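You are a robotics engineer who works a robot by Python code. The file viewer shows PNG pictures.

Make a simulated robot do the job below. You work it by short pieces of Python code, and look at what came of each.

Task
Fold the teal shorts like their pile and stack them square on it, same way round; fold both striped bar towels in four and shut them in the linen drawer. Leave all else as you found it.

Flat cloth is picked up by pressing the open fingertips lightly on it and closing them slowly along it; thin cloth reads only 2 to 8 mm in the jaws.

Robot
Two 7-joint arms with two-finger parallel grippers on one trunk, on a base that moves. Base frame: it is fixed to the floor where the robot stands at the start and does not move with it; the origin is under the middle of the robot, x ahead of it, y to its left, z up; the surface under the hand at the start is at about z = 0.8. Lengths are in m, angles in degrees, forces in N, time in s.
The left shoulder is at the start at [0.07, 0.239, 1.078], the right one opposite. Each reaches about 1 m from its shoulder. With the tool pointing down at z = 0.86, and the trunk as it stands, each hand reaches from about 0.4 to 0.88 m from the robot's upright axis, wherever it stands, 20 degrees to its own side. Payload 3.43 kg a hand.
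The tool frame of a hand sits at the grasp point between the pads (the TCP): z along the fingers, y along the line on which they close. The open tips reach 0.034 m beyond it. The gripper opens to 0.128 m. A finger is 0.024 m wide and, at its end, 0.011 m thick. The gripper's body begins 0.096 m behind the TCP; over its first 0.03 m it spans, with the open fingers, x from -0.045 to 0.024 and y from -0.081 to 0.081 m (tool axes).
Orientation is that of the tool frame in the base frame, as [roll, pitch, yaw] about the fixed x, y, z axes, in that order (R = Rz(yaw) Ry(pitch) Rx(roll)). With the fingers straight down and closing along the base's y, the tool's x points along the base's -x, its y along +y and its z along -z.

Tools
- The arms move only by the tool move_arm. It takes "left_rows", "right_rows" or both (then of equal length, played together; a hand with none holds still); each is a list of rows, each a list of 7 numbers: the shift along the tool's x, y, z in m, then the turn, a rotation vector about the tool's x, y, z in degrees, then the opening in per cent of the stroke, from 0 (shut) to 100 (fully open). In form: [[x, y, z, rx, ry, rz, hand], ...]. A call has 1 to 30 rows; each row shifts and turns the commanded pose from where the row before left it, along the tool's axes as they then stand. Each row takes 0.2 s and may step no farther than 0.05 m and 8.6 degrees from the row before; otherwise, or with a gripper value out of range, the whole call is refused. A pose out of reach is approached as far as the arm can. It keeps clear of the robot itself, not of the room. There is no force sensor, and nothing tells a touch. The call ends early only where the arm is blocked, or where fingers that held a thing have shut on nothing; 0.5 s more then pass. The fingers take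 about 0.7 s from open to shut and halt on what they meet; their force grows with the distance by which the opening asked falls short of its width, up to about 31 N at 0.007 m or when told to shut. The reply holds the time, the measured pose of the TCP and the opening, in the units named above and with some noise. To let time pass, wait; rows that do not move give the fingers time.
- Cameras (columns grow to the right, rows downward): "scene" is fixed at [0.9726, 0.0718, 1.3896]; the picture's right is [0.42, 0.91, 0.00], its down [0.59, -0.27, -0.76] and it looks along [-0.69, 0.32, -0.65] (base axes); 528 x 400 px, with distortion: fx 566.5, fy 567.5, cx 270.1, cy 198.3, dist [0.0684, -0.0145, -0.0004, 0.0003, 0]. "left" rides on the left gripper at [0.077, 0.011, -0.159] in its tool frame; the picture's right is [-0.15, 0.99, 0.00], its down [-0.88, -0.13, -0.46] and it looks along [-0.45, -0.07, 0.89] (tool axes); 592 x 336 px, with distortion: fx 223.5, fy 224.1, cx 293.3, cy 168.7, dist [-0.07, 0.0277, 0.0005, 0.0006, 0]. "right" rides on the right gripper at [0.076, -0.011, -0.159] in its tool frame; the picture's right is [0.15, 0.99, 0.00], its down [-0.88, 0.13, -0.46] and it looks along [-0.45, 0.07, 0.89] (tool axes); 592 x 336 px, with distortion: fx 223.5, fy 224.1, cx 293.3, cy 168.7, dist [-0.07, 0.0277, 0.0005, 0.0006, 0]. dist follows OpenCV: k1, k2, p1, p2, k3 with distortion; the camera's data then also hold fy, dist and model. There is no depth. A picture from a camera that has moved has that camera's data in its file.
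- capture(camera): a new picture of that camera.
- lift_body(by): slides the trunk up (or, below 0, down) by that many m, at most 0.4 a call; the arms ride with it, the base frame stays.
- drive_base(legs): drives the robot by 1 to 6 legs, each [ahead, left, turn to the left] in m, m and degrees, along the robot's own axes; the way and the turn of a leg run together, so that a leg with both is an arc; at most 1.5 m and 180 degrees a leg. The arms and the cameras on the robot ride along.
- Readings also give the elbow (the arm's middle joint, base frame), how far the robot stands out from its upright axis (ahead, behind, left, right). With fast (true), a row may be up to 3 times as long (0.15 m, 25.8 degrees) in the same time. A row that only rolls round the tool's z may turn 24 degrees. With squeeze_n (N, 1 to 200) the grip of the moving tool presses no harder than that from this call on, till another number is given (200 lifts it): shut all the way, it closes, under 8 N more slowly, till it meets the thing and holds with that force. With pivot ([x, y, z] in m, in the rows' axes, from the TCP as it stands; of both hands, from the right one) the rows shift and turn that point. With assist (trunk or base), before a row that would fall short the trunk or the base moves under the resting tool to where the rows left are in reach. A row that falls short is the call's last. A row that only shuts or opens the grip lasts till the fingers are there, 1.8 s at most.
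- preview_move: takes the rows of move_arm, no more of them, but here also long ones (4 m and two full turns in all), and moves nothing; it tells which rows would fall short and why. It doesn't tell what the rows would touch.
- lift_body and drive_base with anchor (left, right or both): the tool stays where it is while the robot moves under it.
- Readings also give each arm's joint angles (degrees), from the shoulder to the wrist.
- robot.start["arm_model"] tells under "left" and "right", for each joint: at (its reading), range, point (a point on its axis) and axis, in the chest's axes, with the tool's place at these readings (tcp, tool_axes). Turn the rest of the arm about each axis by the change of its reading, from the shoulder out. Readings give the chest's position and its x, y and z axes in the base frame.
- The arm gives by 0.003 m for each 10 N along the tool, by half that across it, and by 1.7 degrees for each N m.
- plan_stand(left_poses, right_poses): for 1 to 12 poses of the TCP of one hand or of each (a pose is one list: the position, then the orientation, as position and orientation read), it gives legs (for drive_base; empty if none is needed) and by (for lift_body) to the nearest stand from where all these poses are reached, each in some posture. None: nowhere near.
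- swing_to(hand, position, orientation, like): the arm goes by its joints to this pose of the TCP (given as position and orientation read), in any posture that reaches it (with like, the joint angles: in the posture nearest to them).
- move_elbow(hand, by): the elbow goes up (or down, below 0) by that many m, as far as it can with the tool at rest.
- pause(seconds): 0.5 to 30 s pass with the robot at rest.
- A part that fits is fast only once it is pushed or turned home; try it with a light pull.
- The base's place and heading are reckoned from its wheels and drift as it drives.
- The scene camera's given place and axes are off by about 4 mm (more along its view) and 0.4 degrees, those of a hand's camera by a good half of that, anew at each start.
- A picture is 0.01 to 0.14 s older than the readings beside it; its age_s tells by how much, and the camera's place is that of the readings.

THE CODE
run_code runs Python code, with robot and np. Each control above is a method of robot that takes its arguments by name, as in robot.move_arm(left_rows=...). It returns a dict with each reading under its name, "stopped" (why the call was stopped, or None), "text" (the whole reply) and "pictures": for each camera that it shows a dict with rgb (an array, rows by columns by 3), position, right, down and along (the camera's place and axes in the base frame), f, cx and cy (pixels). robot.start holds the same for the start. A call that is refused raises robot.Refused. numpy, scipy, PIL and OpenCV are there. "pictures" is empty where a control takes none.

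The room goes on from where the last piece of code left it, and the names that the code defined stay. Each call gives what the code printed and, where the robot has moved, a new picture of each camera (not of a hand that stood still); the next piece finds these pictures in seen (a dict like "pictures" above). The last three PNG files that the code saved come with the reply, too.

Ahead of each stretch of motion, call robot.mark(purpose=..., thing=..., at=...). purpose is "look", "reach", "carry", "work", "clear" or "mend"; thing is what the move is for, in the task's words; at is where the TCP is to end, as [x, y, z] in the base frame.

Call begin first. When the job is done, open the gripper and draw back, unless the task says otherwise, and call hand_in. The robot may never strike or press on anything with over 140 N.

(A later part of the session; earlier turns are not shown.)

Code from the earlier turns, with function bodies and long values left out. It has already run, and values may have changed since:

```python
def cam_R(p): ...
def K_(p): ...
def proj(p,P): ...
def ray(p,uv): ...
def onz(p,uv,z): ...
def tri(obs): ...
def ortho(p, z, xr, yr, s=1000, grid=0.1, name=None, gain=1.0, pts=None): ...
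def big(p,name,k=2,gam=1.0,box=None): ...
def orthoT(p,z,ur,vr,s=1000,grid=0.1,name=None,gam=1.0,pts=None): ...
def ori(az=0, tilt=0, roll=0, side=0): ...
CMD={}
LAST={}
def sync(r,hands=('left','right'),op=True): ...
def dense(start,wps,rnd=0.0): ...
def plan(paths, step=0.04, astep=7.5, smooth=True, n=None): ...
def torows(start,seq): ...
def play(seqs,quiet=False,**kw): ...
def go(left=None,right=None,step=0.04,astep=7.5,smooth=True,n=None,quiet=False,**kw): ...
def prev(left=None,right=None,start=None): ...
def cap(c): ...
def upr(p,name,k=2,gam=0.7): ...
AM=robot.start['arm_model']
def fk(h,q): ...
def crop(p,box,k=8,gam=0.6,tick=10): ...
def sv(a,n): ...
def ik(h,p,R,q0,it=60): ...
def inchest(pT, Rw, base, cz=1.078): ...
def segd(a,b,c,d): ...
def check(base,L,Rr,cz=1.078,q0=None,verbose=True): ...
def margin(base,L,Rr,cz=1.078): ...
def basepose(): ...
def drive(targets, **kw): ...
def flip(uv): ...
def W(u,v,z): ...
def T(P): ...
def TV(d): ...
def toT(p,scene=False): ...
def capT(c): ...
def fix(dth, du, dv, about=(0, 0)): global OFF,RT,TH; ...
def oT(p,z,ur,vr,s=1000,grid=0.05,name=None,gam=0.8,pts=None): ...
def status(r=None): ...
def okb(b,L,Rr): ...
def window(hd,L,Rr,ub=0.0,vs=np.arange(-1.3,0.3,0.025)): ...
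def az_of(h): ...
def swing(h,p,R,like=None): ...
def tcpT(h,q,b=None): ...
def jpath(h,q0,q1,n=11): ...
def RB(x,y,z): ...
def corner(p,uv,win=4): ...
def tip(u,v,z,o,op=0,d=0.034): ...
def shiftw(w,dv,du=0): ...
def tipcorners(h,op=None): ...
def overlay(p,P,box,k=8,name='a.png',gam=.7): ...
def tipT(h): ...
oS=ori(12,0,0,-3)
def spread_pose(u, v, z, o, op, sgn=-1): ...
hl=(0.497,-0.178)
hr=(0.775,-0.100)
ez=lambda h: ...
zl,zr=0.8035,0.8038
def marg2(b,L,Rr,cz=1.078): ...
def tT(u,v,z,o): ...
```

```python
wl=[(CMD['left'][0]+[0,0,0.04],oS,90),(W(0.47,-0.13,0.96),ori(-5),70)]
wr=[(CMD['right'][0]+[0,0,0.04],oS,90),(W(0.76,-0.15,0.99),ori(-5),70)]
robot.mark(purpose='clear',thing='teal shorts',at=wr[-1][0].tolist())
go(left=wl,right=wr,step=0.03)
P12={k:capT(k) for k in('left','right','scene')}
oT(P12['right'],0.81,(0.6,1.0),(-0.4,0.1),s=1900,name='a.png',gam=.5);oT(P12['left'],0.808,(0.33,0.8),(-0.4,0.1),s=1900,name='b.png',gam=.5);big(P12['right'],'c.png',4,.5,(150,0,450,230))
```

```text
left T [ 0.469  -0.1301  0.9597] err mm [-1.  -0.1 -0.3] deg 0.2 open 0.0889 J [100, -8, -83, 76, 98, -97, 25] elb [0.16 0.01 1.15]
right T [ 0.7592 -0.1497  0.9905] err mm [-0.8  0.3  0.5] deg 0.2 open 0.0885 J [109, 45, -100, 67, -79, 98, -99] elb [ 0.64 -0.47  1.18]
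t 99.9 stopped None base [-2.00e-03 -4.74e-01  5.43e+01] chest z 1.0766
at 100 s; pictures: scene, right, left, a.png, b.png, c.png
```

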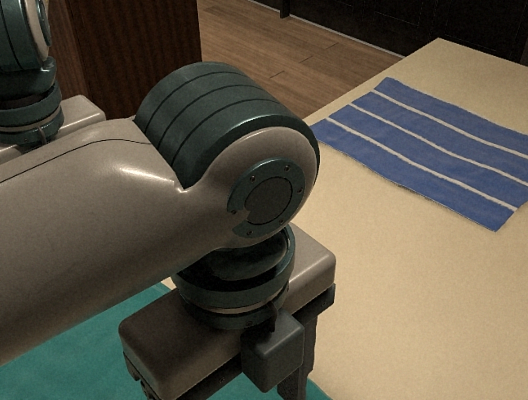

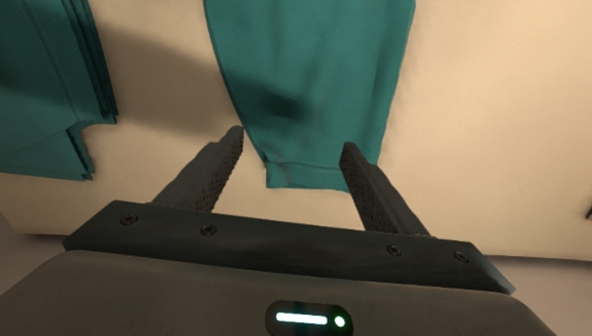

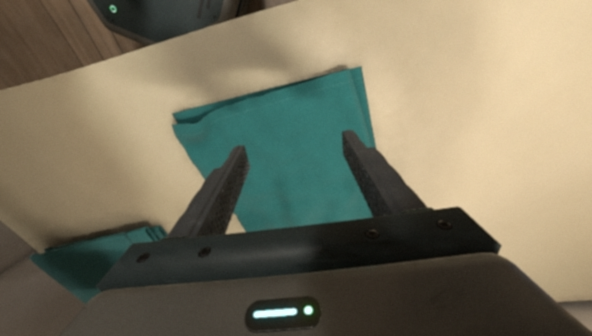

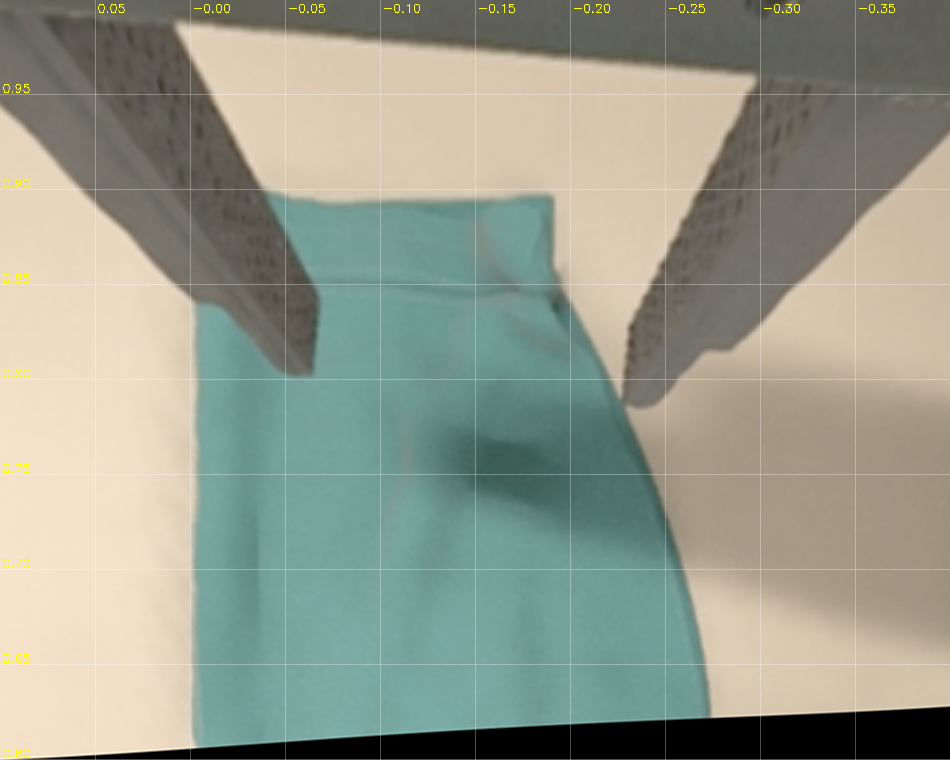

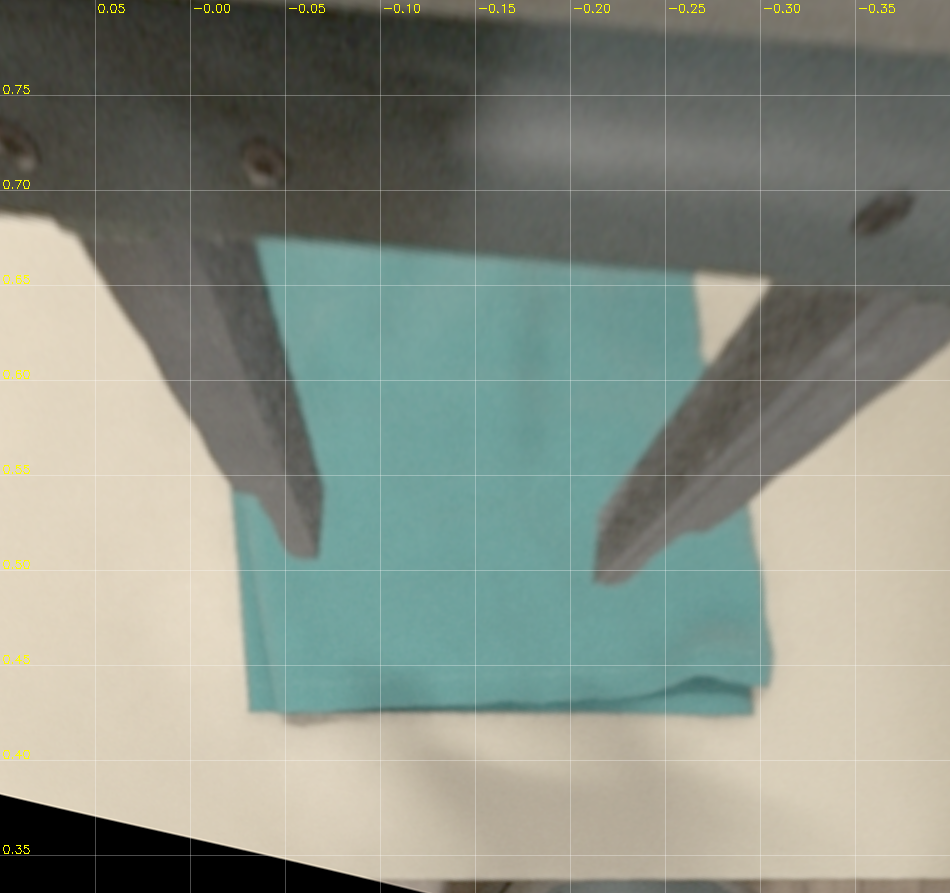

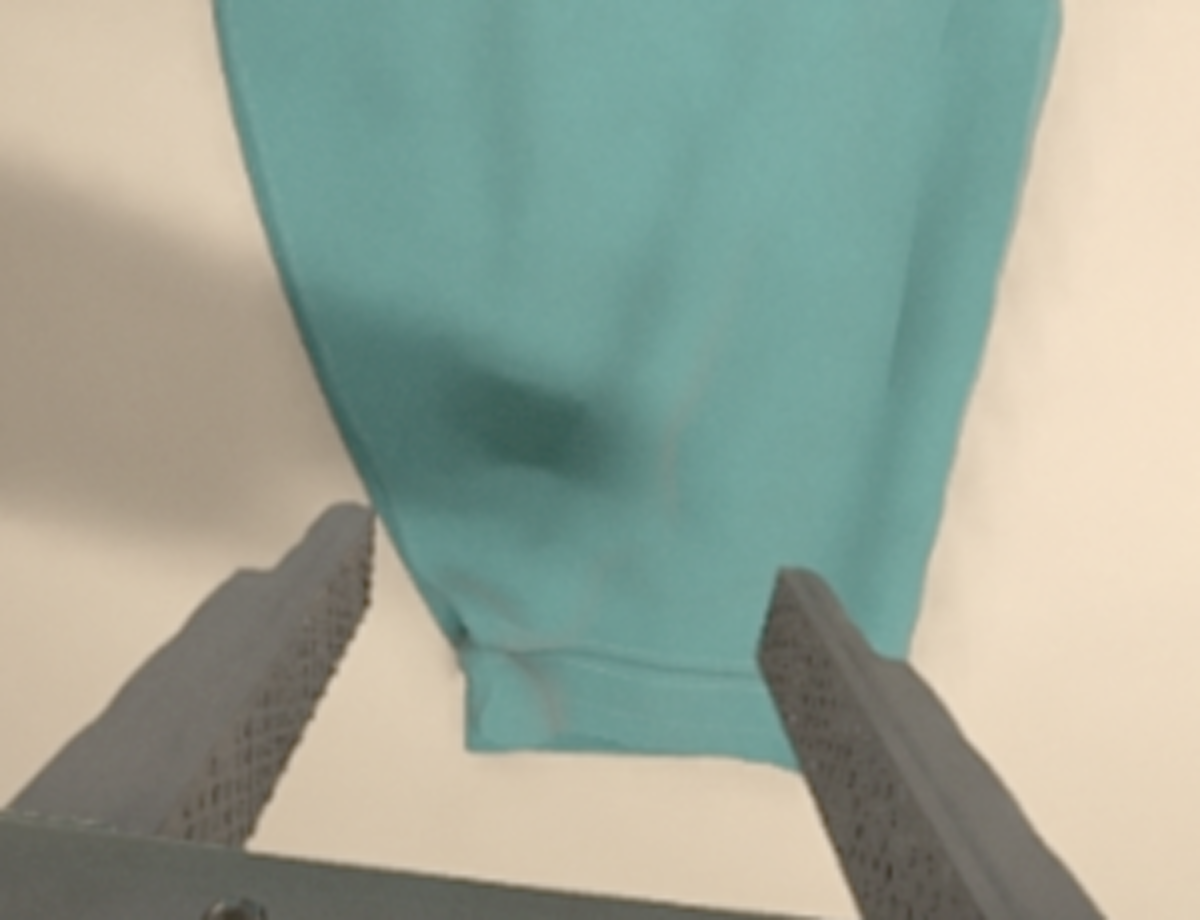

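```python
robot.mark(purpose='reach',thing='teal shorts, cross fold line',at=W(0.625,-0.24,0.9).tolist())
b=basepose();drive([(b[0],b[1]+0.02,28)])
P13={k:capT(k) for k in('left','right','scene')}
oT(P13['right'],0.83,(0.55,1.1),(-0.8,-0.3),s=1800,name='a.png',gam=.5);oT(P13['left'],0.802,(0.28,1.0),(-0.8,0.1),s=1200,name='b.png',gam=.6);big(P13['right'],'c.png',2,.5)
```

```text
left T [ 0.5712 -0.3561  0.9594] err mm [0. 0. 0.] deg 0.0 open 0.0889 J [100, -8, -84, 76, 98, -97, 26] elb [ 0.35 -0.1   1.15]
right T [ 0.823  -0.5017  0.9903] err mm [0. 0. 0.] deg 0.0 open 0.0885 J [109, 45, -100, 67, -79, 98, -99] elb [ 0.58 -0.73  1.18]
t 102.0 stopped None base [-4.00e-03 -4.54e-01  2.77e+01] chest z 1.0766
base T [-4.00e-03 -4.54e-01  2.77e+01]
at 102 s; pictures: scene, right, left, a.png, b.png, c.png
```

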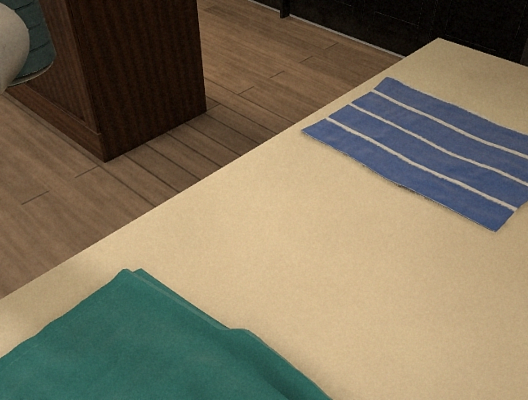

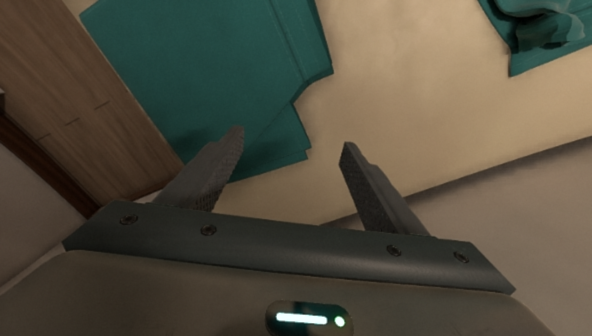

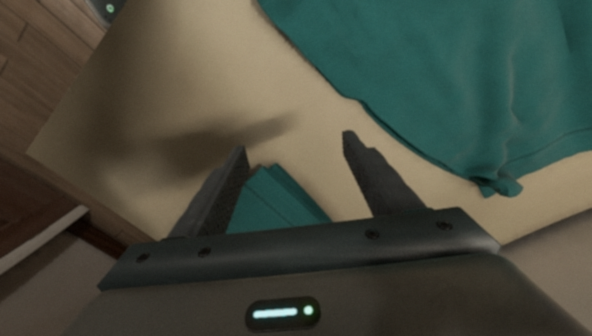

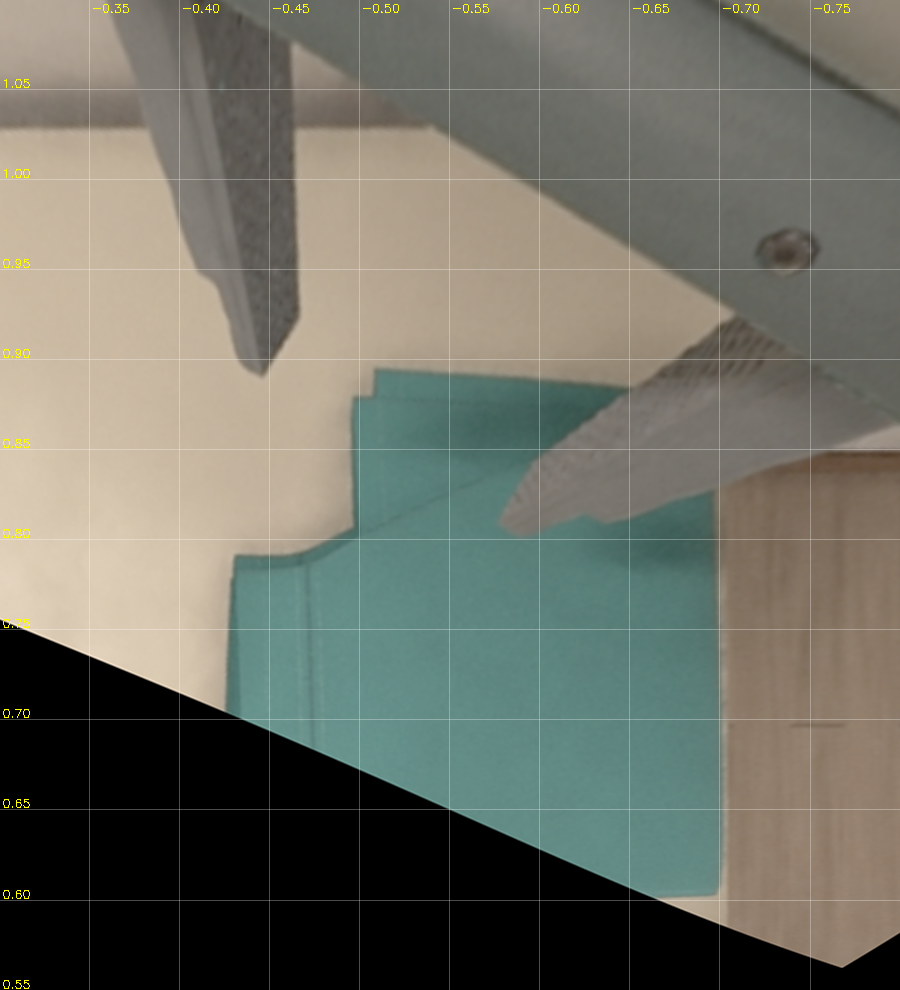

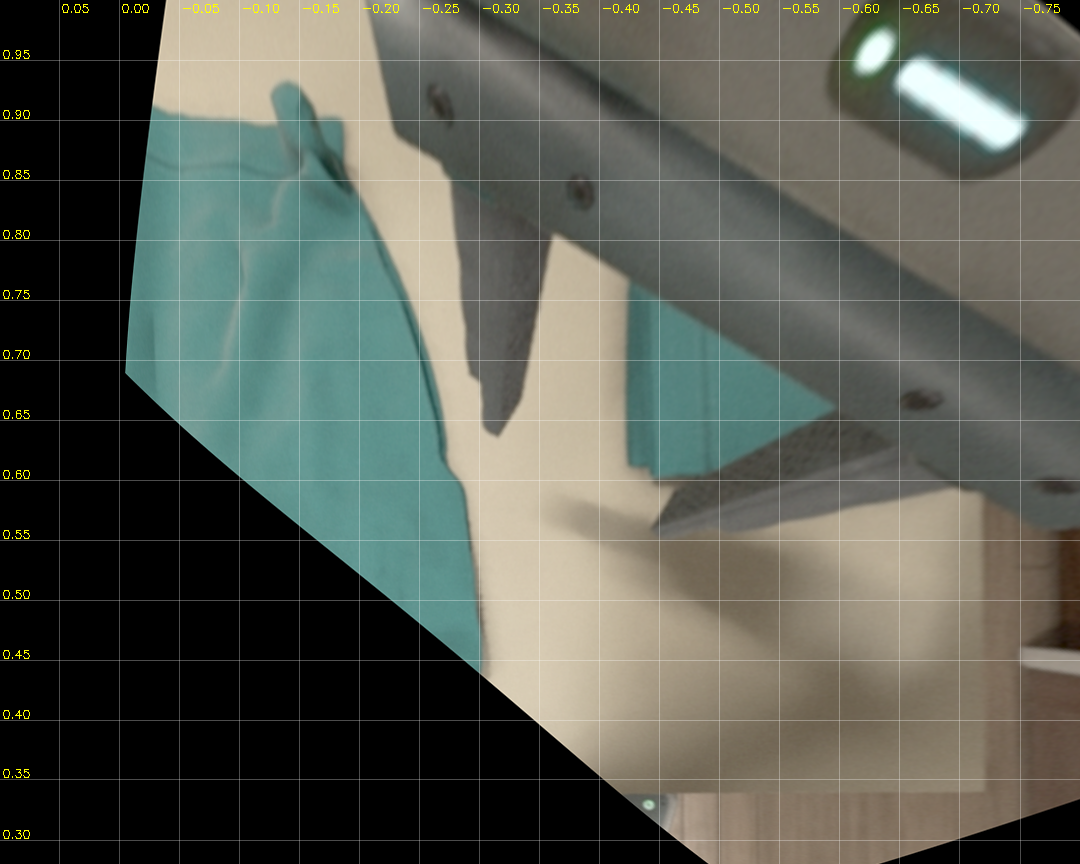

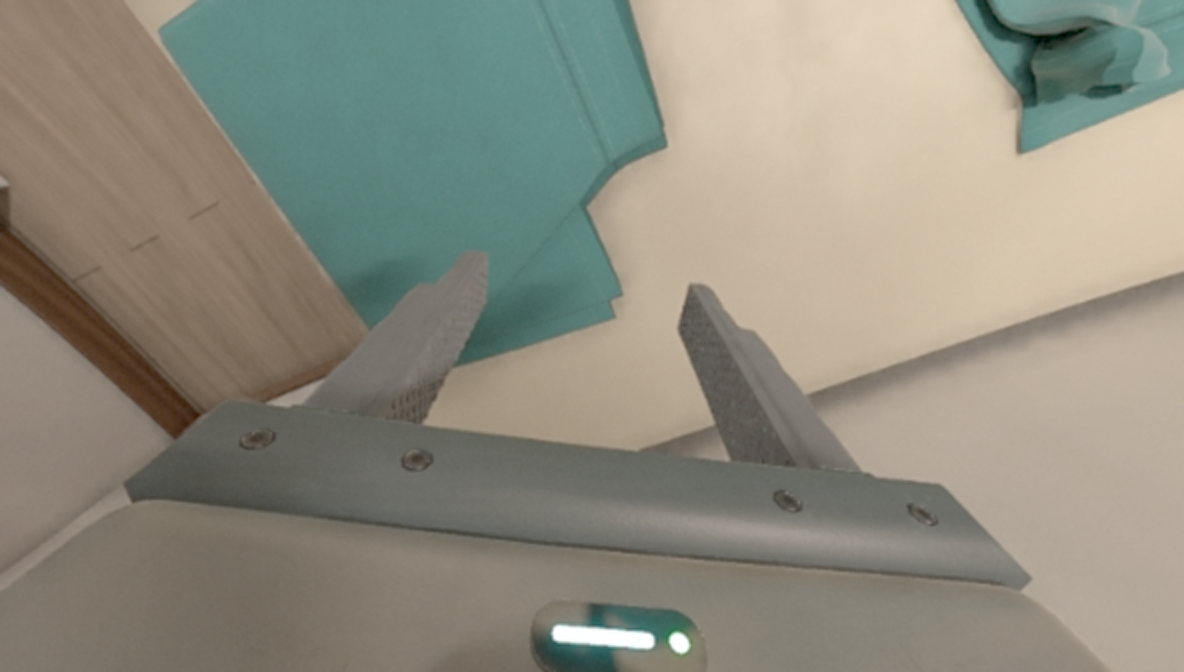

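```python
sv(crop(P13['right'],(470,0,592,90),9,.5),'a.png');sv(crop(P13['left'],(450,140,560,220),10,.5),'b.png');sv(crop(P12['right'],(245,135,335,200),12,.5),'c.png')
```

```text
at 102 s; pictures: a.png, b.png, c.png
```

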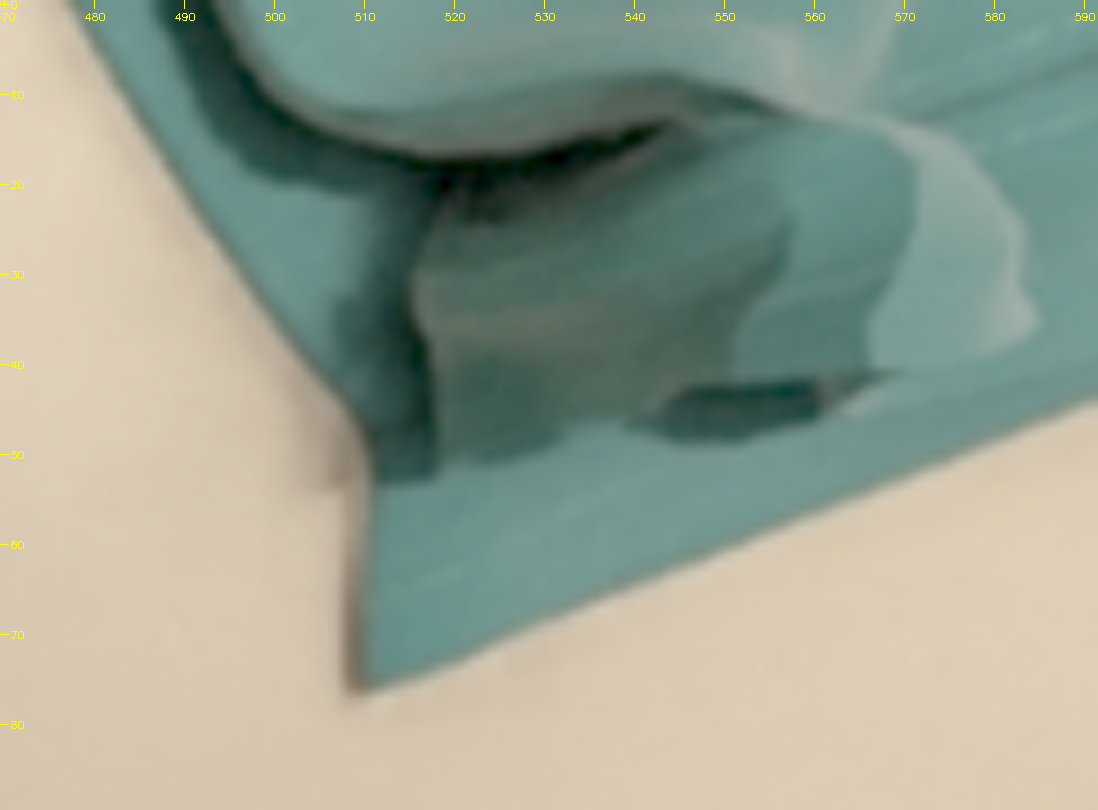

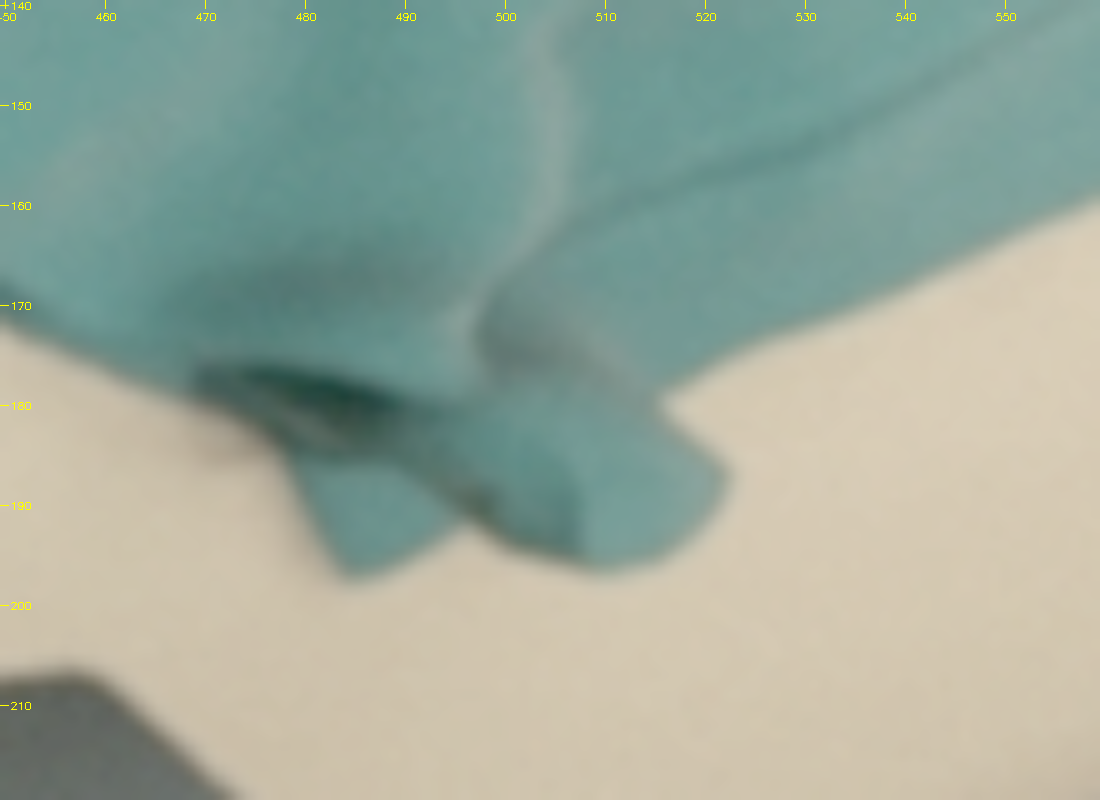

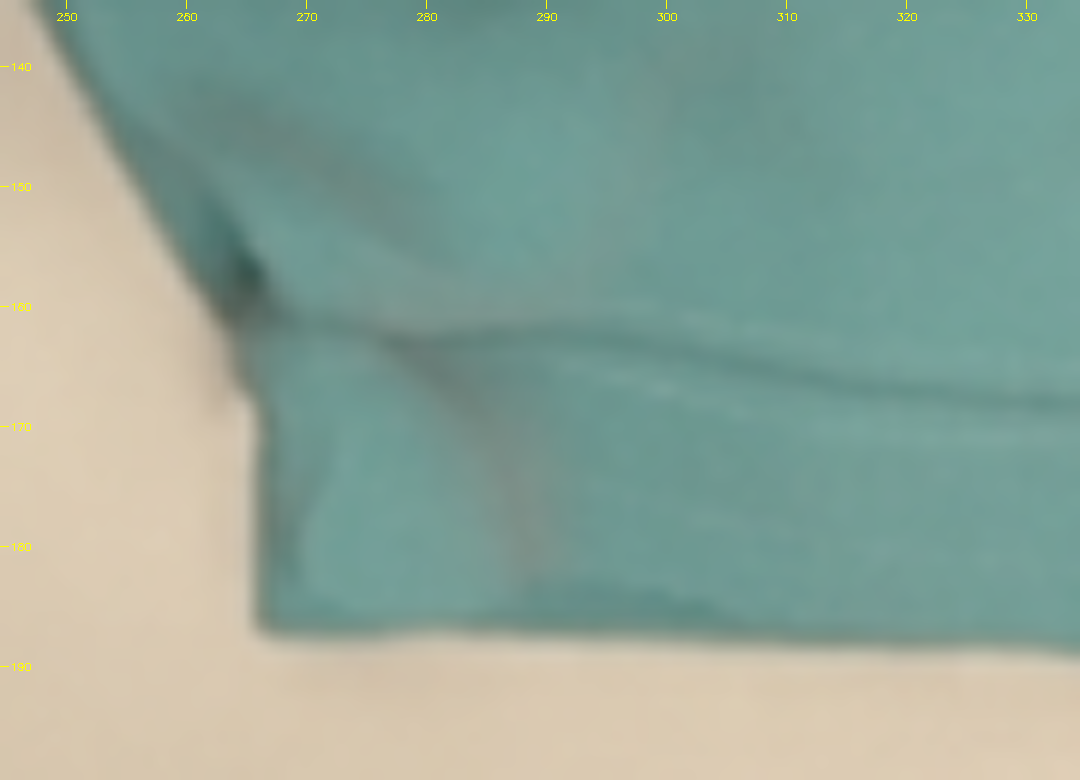

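```python
fix(0,-0.004,-0.003)
robot.mark(purpose='mend',thing='teal shorts, upturned waist corner',at=W(0.86,-0.11,0.87).tolist())
drive([(0.06,-0.29,28)])
oS=ori(8,0,0,-2.5);hr=(0.858,-0.095)
wl=[(W(0.60,-0.06,0.95),ori(-60),62),(W(0.60,-0.01,0.93),ori(-90),58)]
wr=[spread_pose(0.865,-0.16,0.93,ori(0),20),spread_pose(*hr,0.865,oS,0)]
r=prev(left=wl,right=wr)
if 'every row' in r['text']:
    go(left=wl,right=wr,step=.04,astep=8)
    P14={k:capT(k) for k in('left','right','scene')}
    oT(P14['right'],0.81,(0.7,1.0),(-0.3,0.1),s=2400,name='a.png',gam=.5);oT(P14['left'],0.808,(0.3,1.0),(-0.35,0.15),s=1400,name='b.png',gam=.6)
```

```text
left T [ 0.6364 -0.1892  0.9589] err mm [0. 0. 0.] deg 0.0 open 0.0889 J [100, -8, -84, 76, 98, -97, 26] elb [0.42 0.07 1.15]
right T [ 0.8889 -0.3336  0.99  ] err mm [0. 0. 0.] deg 0.0 open 0.0885 J [109, 45, -100, 67, -79, 98, -99] elb [ 0.64 -0.57  1.18]
t 104.0 stopped None base [ 0.064 -0.287 27.9  ] chest z 1.0766
base T [ 0.064 -0.287 27.9  ]
every row is in reach
left T [ 0.5995 -0.01    0.9309] err mm [-0.5 -0.   0.9] deg 0.2 open 0.076 J [94, 14, -82, 90, 94, -99, -41] elb [0.35 0.22 1.11]
right T [ 0.8583 -0.0996  0.8992] err mm [-0.3 -0.6 -0. ] deg 0.1 open 0.0 J [98, 18, -98, 50, -82, 92, -129] elb [ 0.65 -0.36  1.13]
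t 106.3 stopped None base [ 0.064 -0.286 27.8  ] chest z 1.0755
at 106 s; pictures: scene, right, left, a.png, b.png
```

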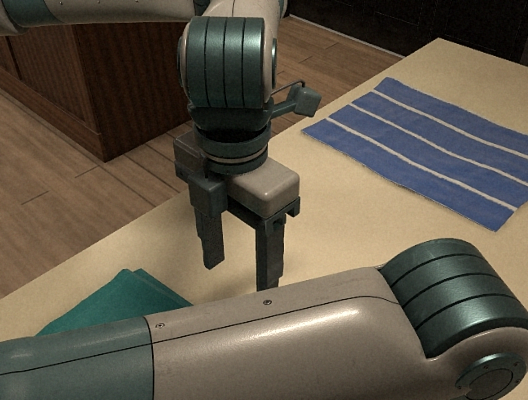

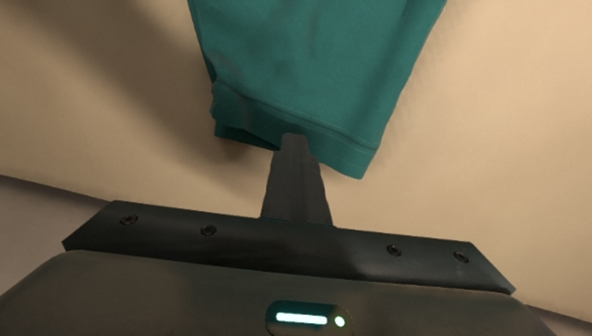

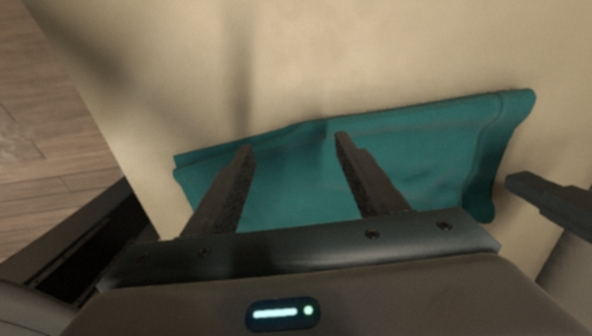

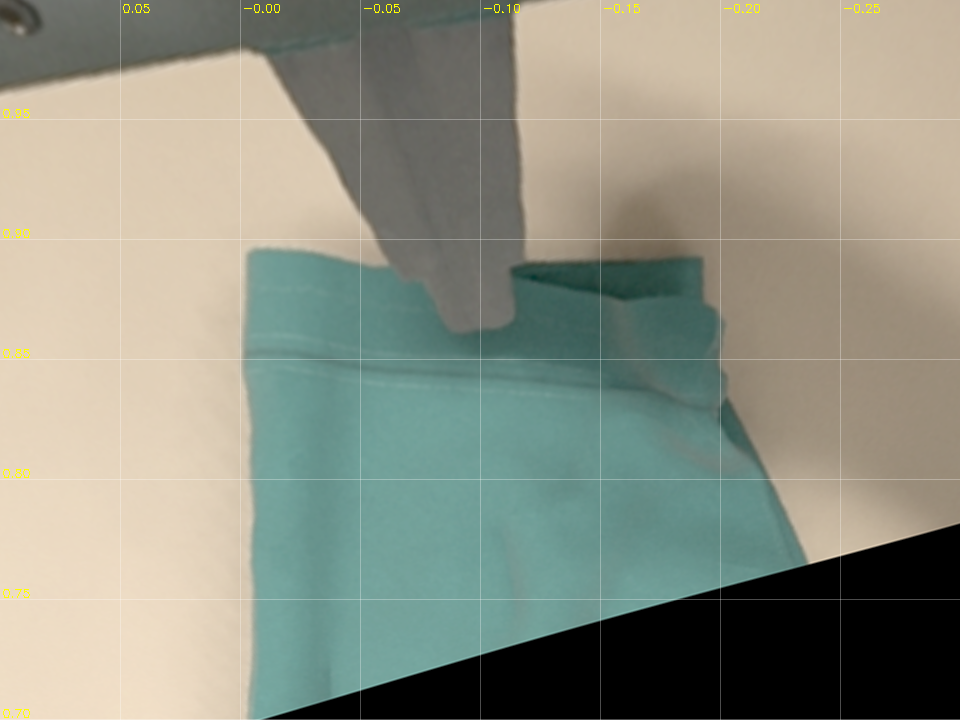

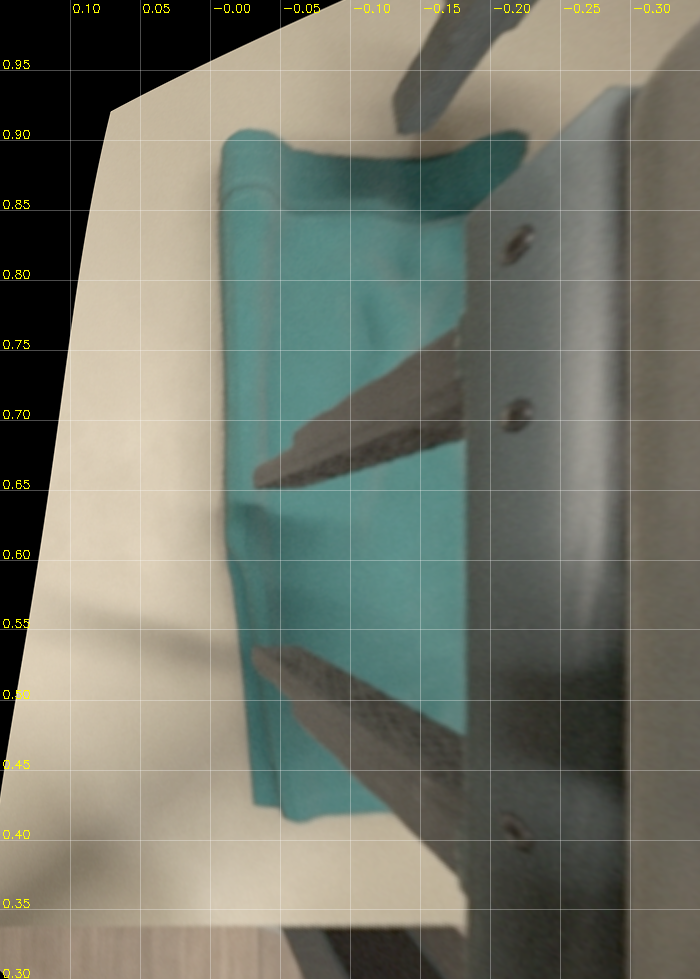

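```python
oS=ori(8,0,0,-2.2);hr=(0.848,-0.105)
s=plan({'right':[spread_pose(*hr,0.816,oS,0)]},step=0.025)
s['right']+=[spread_pose(*hr,0.809,oS,0),spread_pose(*hr,0.8042,oS,0)]
play(s)
if -0.2<ez('right')<4:
    play({'right':[spread_pose(*hr,0.8042,oS,o) for o in np.linspace(10,90,9)]})
    wr=[(CMD['right'][0]+[0,0,0.05],oS,85),(W(0.76,-0.25,0.95),ori(-30),70)]
    go(right=wr,step=.035)
    P15={k:capT(k) for k in('left','right','scene')}
    big(P15['right'],'a.png',2,.5);big(P15['left'],'b.png',2,.5)
```

```text
left T [ 0.5996 -0.01    0.9308] err mm [-0.4  0.   0.8] deg 0.2 open 0.076 J [94, 14, -82, 90, 94, -99, -41] elb [0.35 0.22 1.11]
right T [ 0.8481 -0.1096  0.8408] err mm [-0.5 -0.4  2.4] deg 0.3 open 0.0 J [95, 21, -100, 56, -83, 87, -125] elb [ 0.66 -0.38  1.1 ]
t 107.8 stopped None base [ 0.064 -0.286 27.8  ] chest z 1.0771
left T [ 0.5995 -0.01    0.9309] err mm [-0.5 -0.   0.9] deg 0.2 open 0.076 J [94, 14, -82, 90, 94, -99, -41] elb [0.35 0.22 1.11]
right T [ 0.8555 -0.1654  0.8423] err mm [-1.1  0.8  1.7] deg 0.6 open 0.1158 J [95, 29, -100, 64, -84, 86, -125] elb [ 0.67 -0.44  1.11]
t 110.1 stopped None base [ 0.064 -0.286 27.9  ] chest z 1.0771
left T [ 0.5999 -0.0104  0.9306] err mm [-0.1 -0.4  0.6] deg 0.2 open 0.076 J [94, 14, -82, 90, 94, -99, -41] elb [0.35 0.22 1.11]
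right T [ 0.7593 -0.2508  0.9501] err mm [-0.7 -0.8  0.1] deg 0.2 open 0.0909 J [108, 45, -100, 94, -78, 92, -74] elb [ 0.64 -0.57  1.17]
t 112.3 stopped None base [ 0.064 -0.286 27.9  ] chest z 1.0764
at 112 s; pictures: scene, right, a.png, b.png
```

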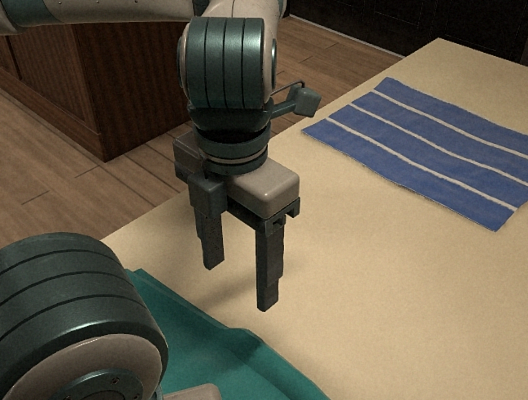

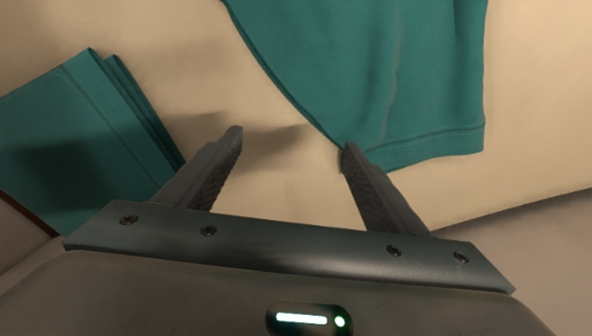

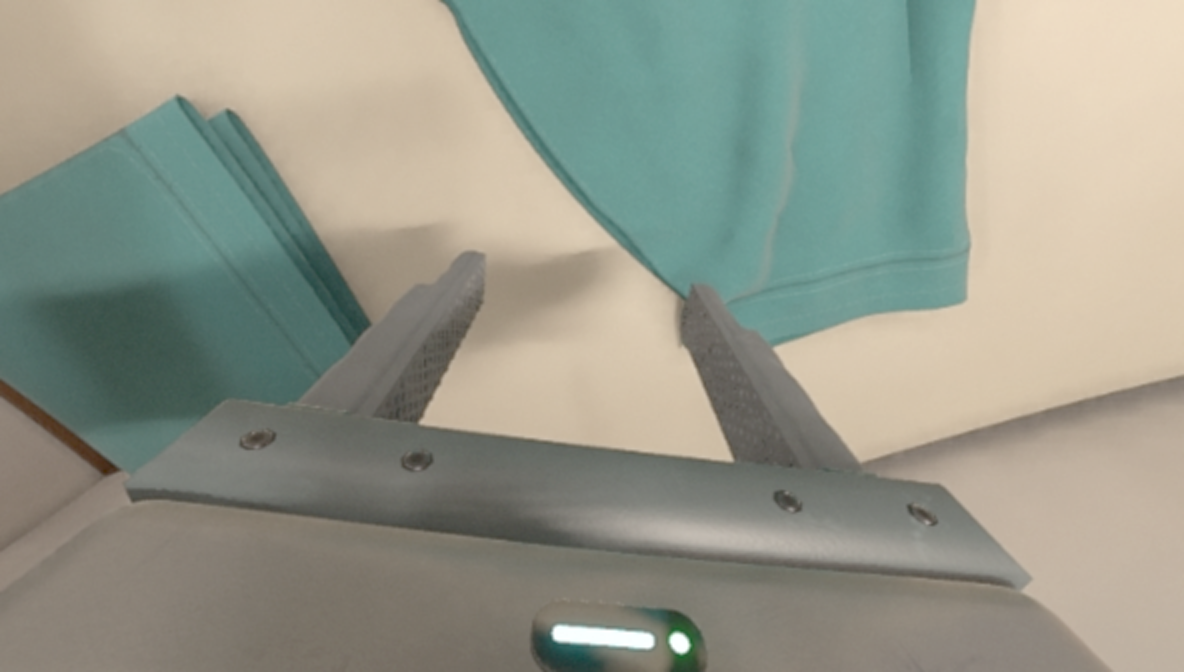

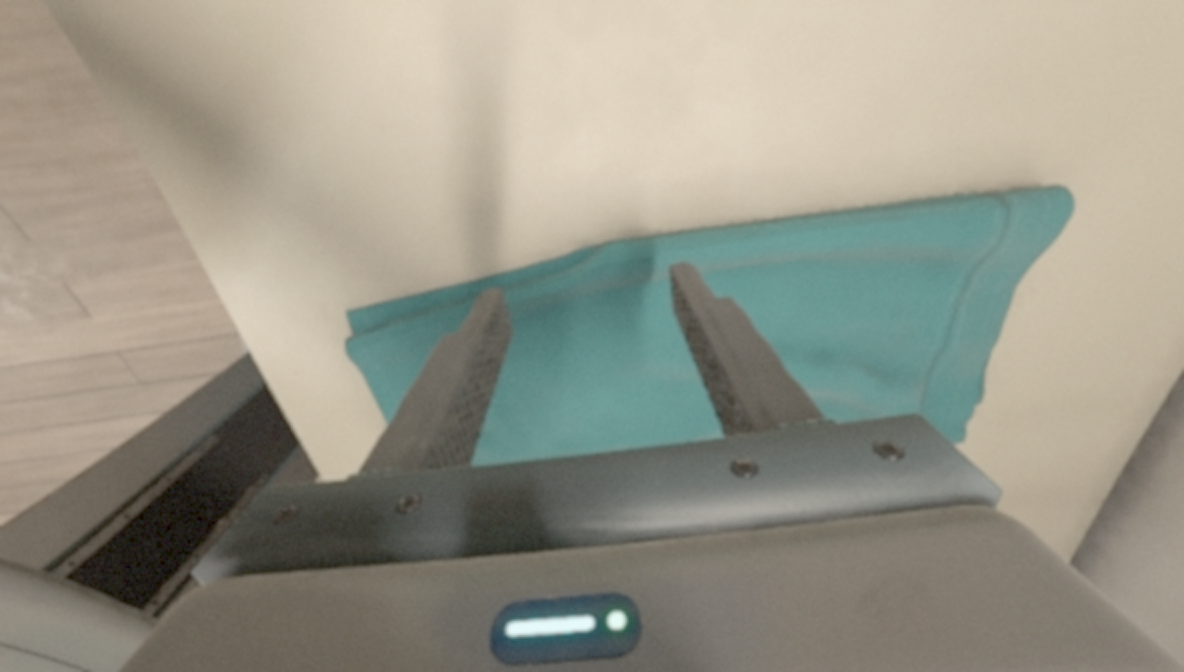

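```python
oP=ori(-90)
wl=[(W(0.627,-0.048,0.89),oP,58)];wr=[(W(0.627,-0.243,0.89),oP,58)]
r=prev(left=wl,right=wr)
if 'every row' in r['text']:
    robot.mark(purpose='reach',thing='teal shorts, cross fold line',at=W(0.627,-0.243,0.84).tolist())
    go(left=wl,right=wr,step=.035,astep=8)
    P16={k:capT(k) for k in('left','right','scene')}
    oT(P16['right'],0.808,(0.38,0.95),(-0.4,-0.1),s=1800,name='a.png',gam=.5,pts=tipcorners('right'));oT(P16['left'],0.808,(0.38,0.95),(-0.25,0.1),s=1800,name='b.png',gam=.5,pts=tipcorners('left'))
```

```text
every row is in reach
left T [ 0.6273 -0.0491  0.8905] err mm [ 0.3 -1.1  0.5] deg 0.1 open 0.076 J [91, 8, -84, 85, 90, -96, -41] elb [0.38 0.18 1.09]
right T [ 0.6263 -0.2445  0.89  ] err mm [-0.7 -1.5  0. ] deg 0.1 open 0.0749 J [108, 47, -105, 120, -80, 83, 9] elb [ 0.64 -0.58  1.17]
t 115.1 stopped None base [ 0.064 -0.286 27.8  ] chest z 1.0768
at 115 s; pictures: scene, right, left, a.png, b.png
```

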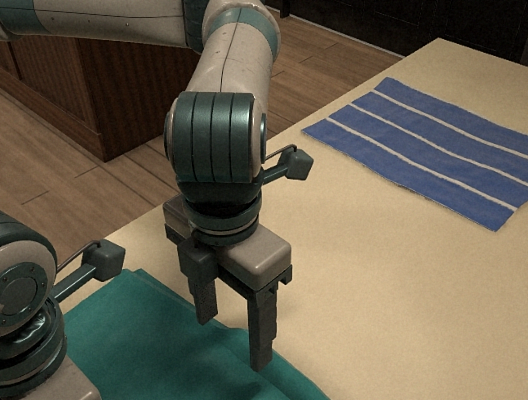

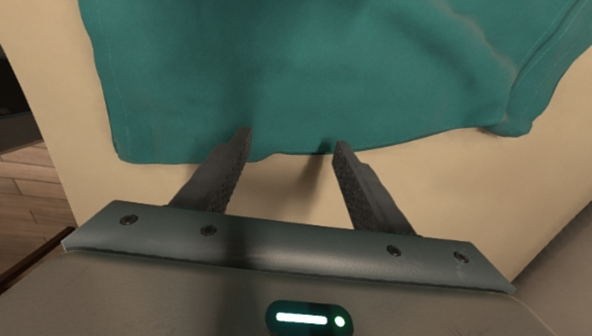

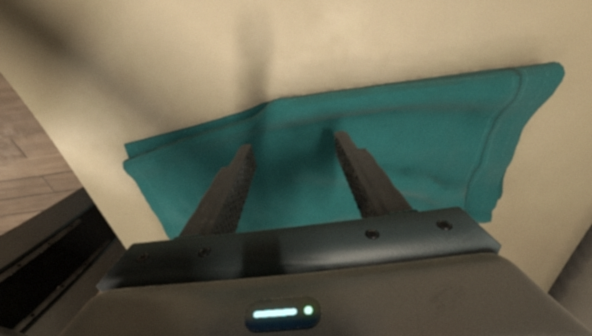

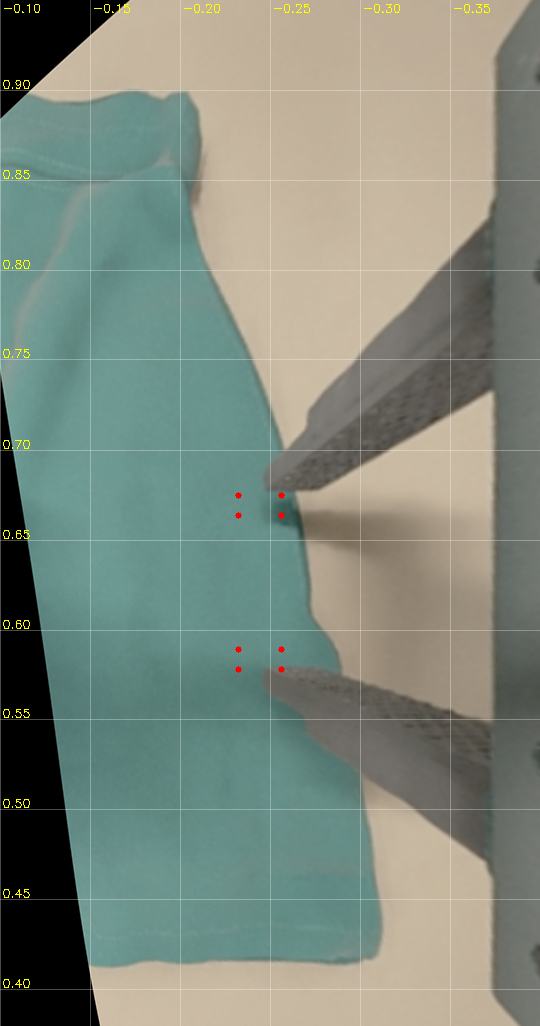

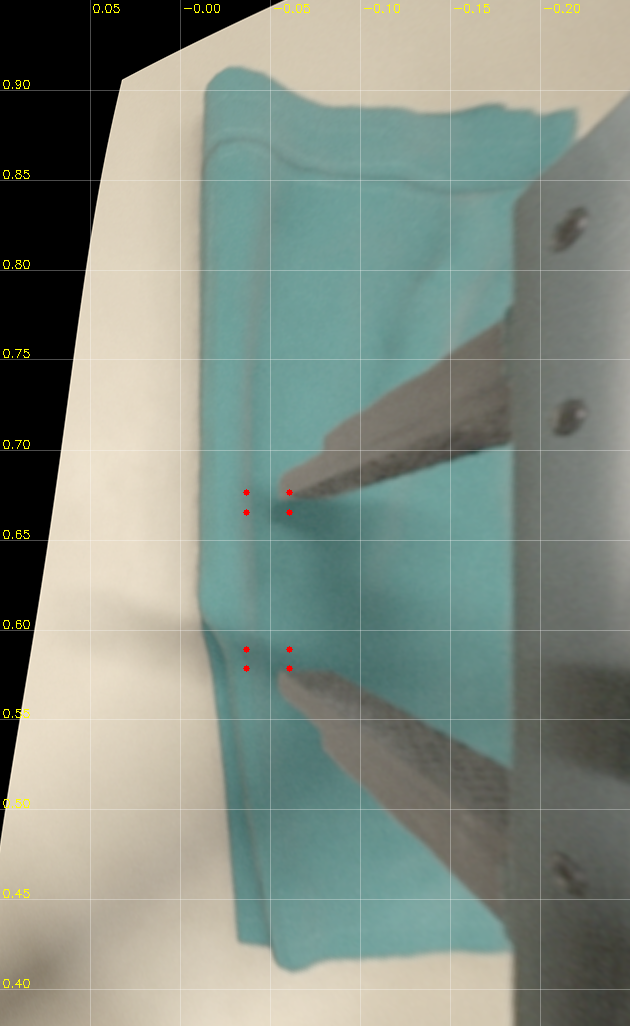

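```python
pl_,pr_=(0.626,-0.043),(0.626,-0.240)
s=plan({'left':[(W(*pl_,0.85),oP,58)],'right':[(W(*pr_,0.85),oP,58)]},step=0.025)
for z in(0.842,0.8365):
    s['left'].append((W(*pl_,z),oP,58));s['right'].append((W(*pr_,z),oP,58))
play(s)
if 1<ez('left')<5 and 1<ez('right')<5:
    robot.mark(purpose='work',thing='teal shorts, cross fold',at=W(*pr_,0.9).tolist())
    ops=[52,46,40,34,28,22,16,8,0,0]
    play({'left':[(W(*pl_,0.8365),oP,o) for o in ops],'right':[(W(*pr_,0.8365),oP,o) for o in ops]})
    go(left=[(W(*pl_,0.90),oP,0)],right=[(W(*pr_,0.90),oP,0)],step=0.02)
    P17={k:capT(k) for k in('left','right','scene')}
    big(P17['scene'],'a.png',2,.6);big(P17['left'],'b.png',2,.5);big(P17['right'],'c.png',2,.5)
```

```text
left T [ 0.6258 -0.0444  0.8389] err mm [-0.2 -1.4  2.4] deg 0.1 open 0.0729 J [88, 9, -87, 85, 88, -92, -42] elb [0.37 0.19 1.06]
right T [ 0.6255 -0.2407  0.8387] err mm [-0.5 -0.7  2.2] deg 0.2 open 0.0722 J [103, 46, -107, 120, -86, 79, 10] elb [ 0.65 -0.57  1.14]
t 117.0 stopped None base [ 0.064 -0.287 27.8  ] chest z 1.0758
left T [ 0.6261 -0.044   0.8397] err mm [ 0.1 -1.   3.2] deg 0.4 open 0.0109 J [88, 9, -87, 86, 87, -92, -42] elb [0.37 0.19 1.06]
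right T [ 0.6256 -0.2401  0.8394] err mm [-0.4 -0.1  2.9] deg 0.5 open 0.009 J [103, 46, -106, 120, -86, 79, 10] elb [ 0.65 -0.57  1.14]
t 120.4 stopped None base [ 0.064 -0.286 27.8  ] chest z 1.0758
left T [ 0.6261 -0.0442  0.9005] err mm [ 0.1 -1.2  0.5] deg 0.4 open 0.0101 J [92, 8, -84, 85, 91, -97, -42] elb [0.37 0.18 1.1 ]
right T [ 0.6258 -0.2409  0.8995] err mm [-0.2 -0.9 -0.5] deg 0.2 open 0.009 J [109, 46, -104, 120, -79, 83, 9] elb [ 0.64 -0.58  1.17]
t 122.1 stopped None base [ 0.064 -0.286 27.8  ] chest z 1.0759
at 122 s; pictures: scene, right, left, a.png, b.png, c.png
```

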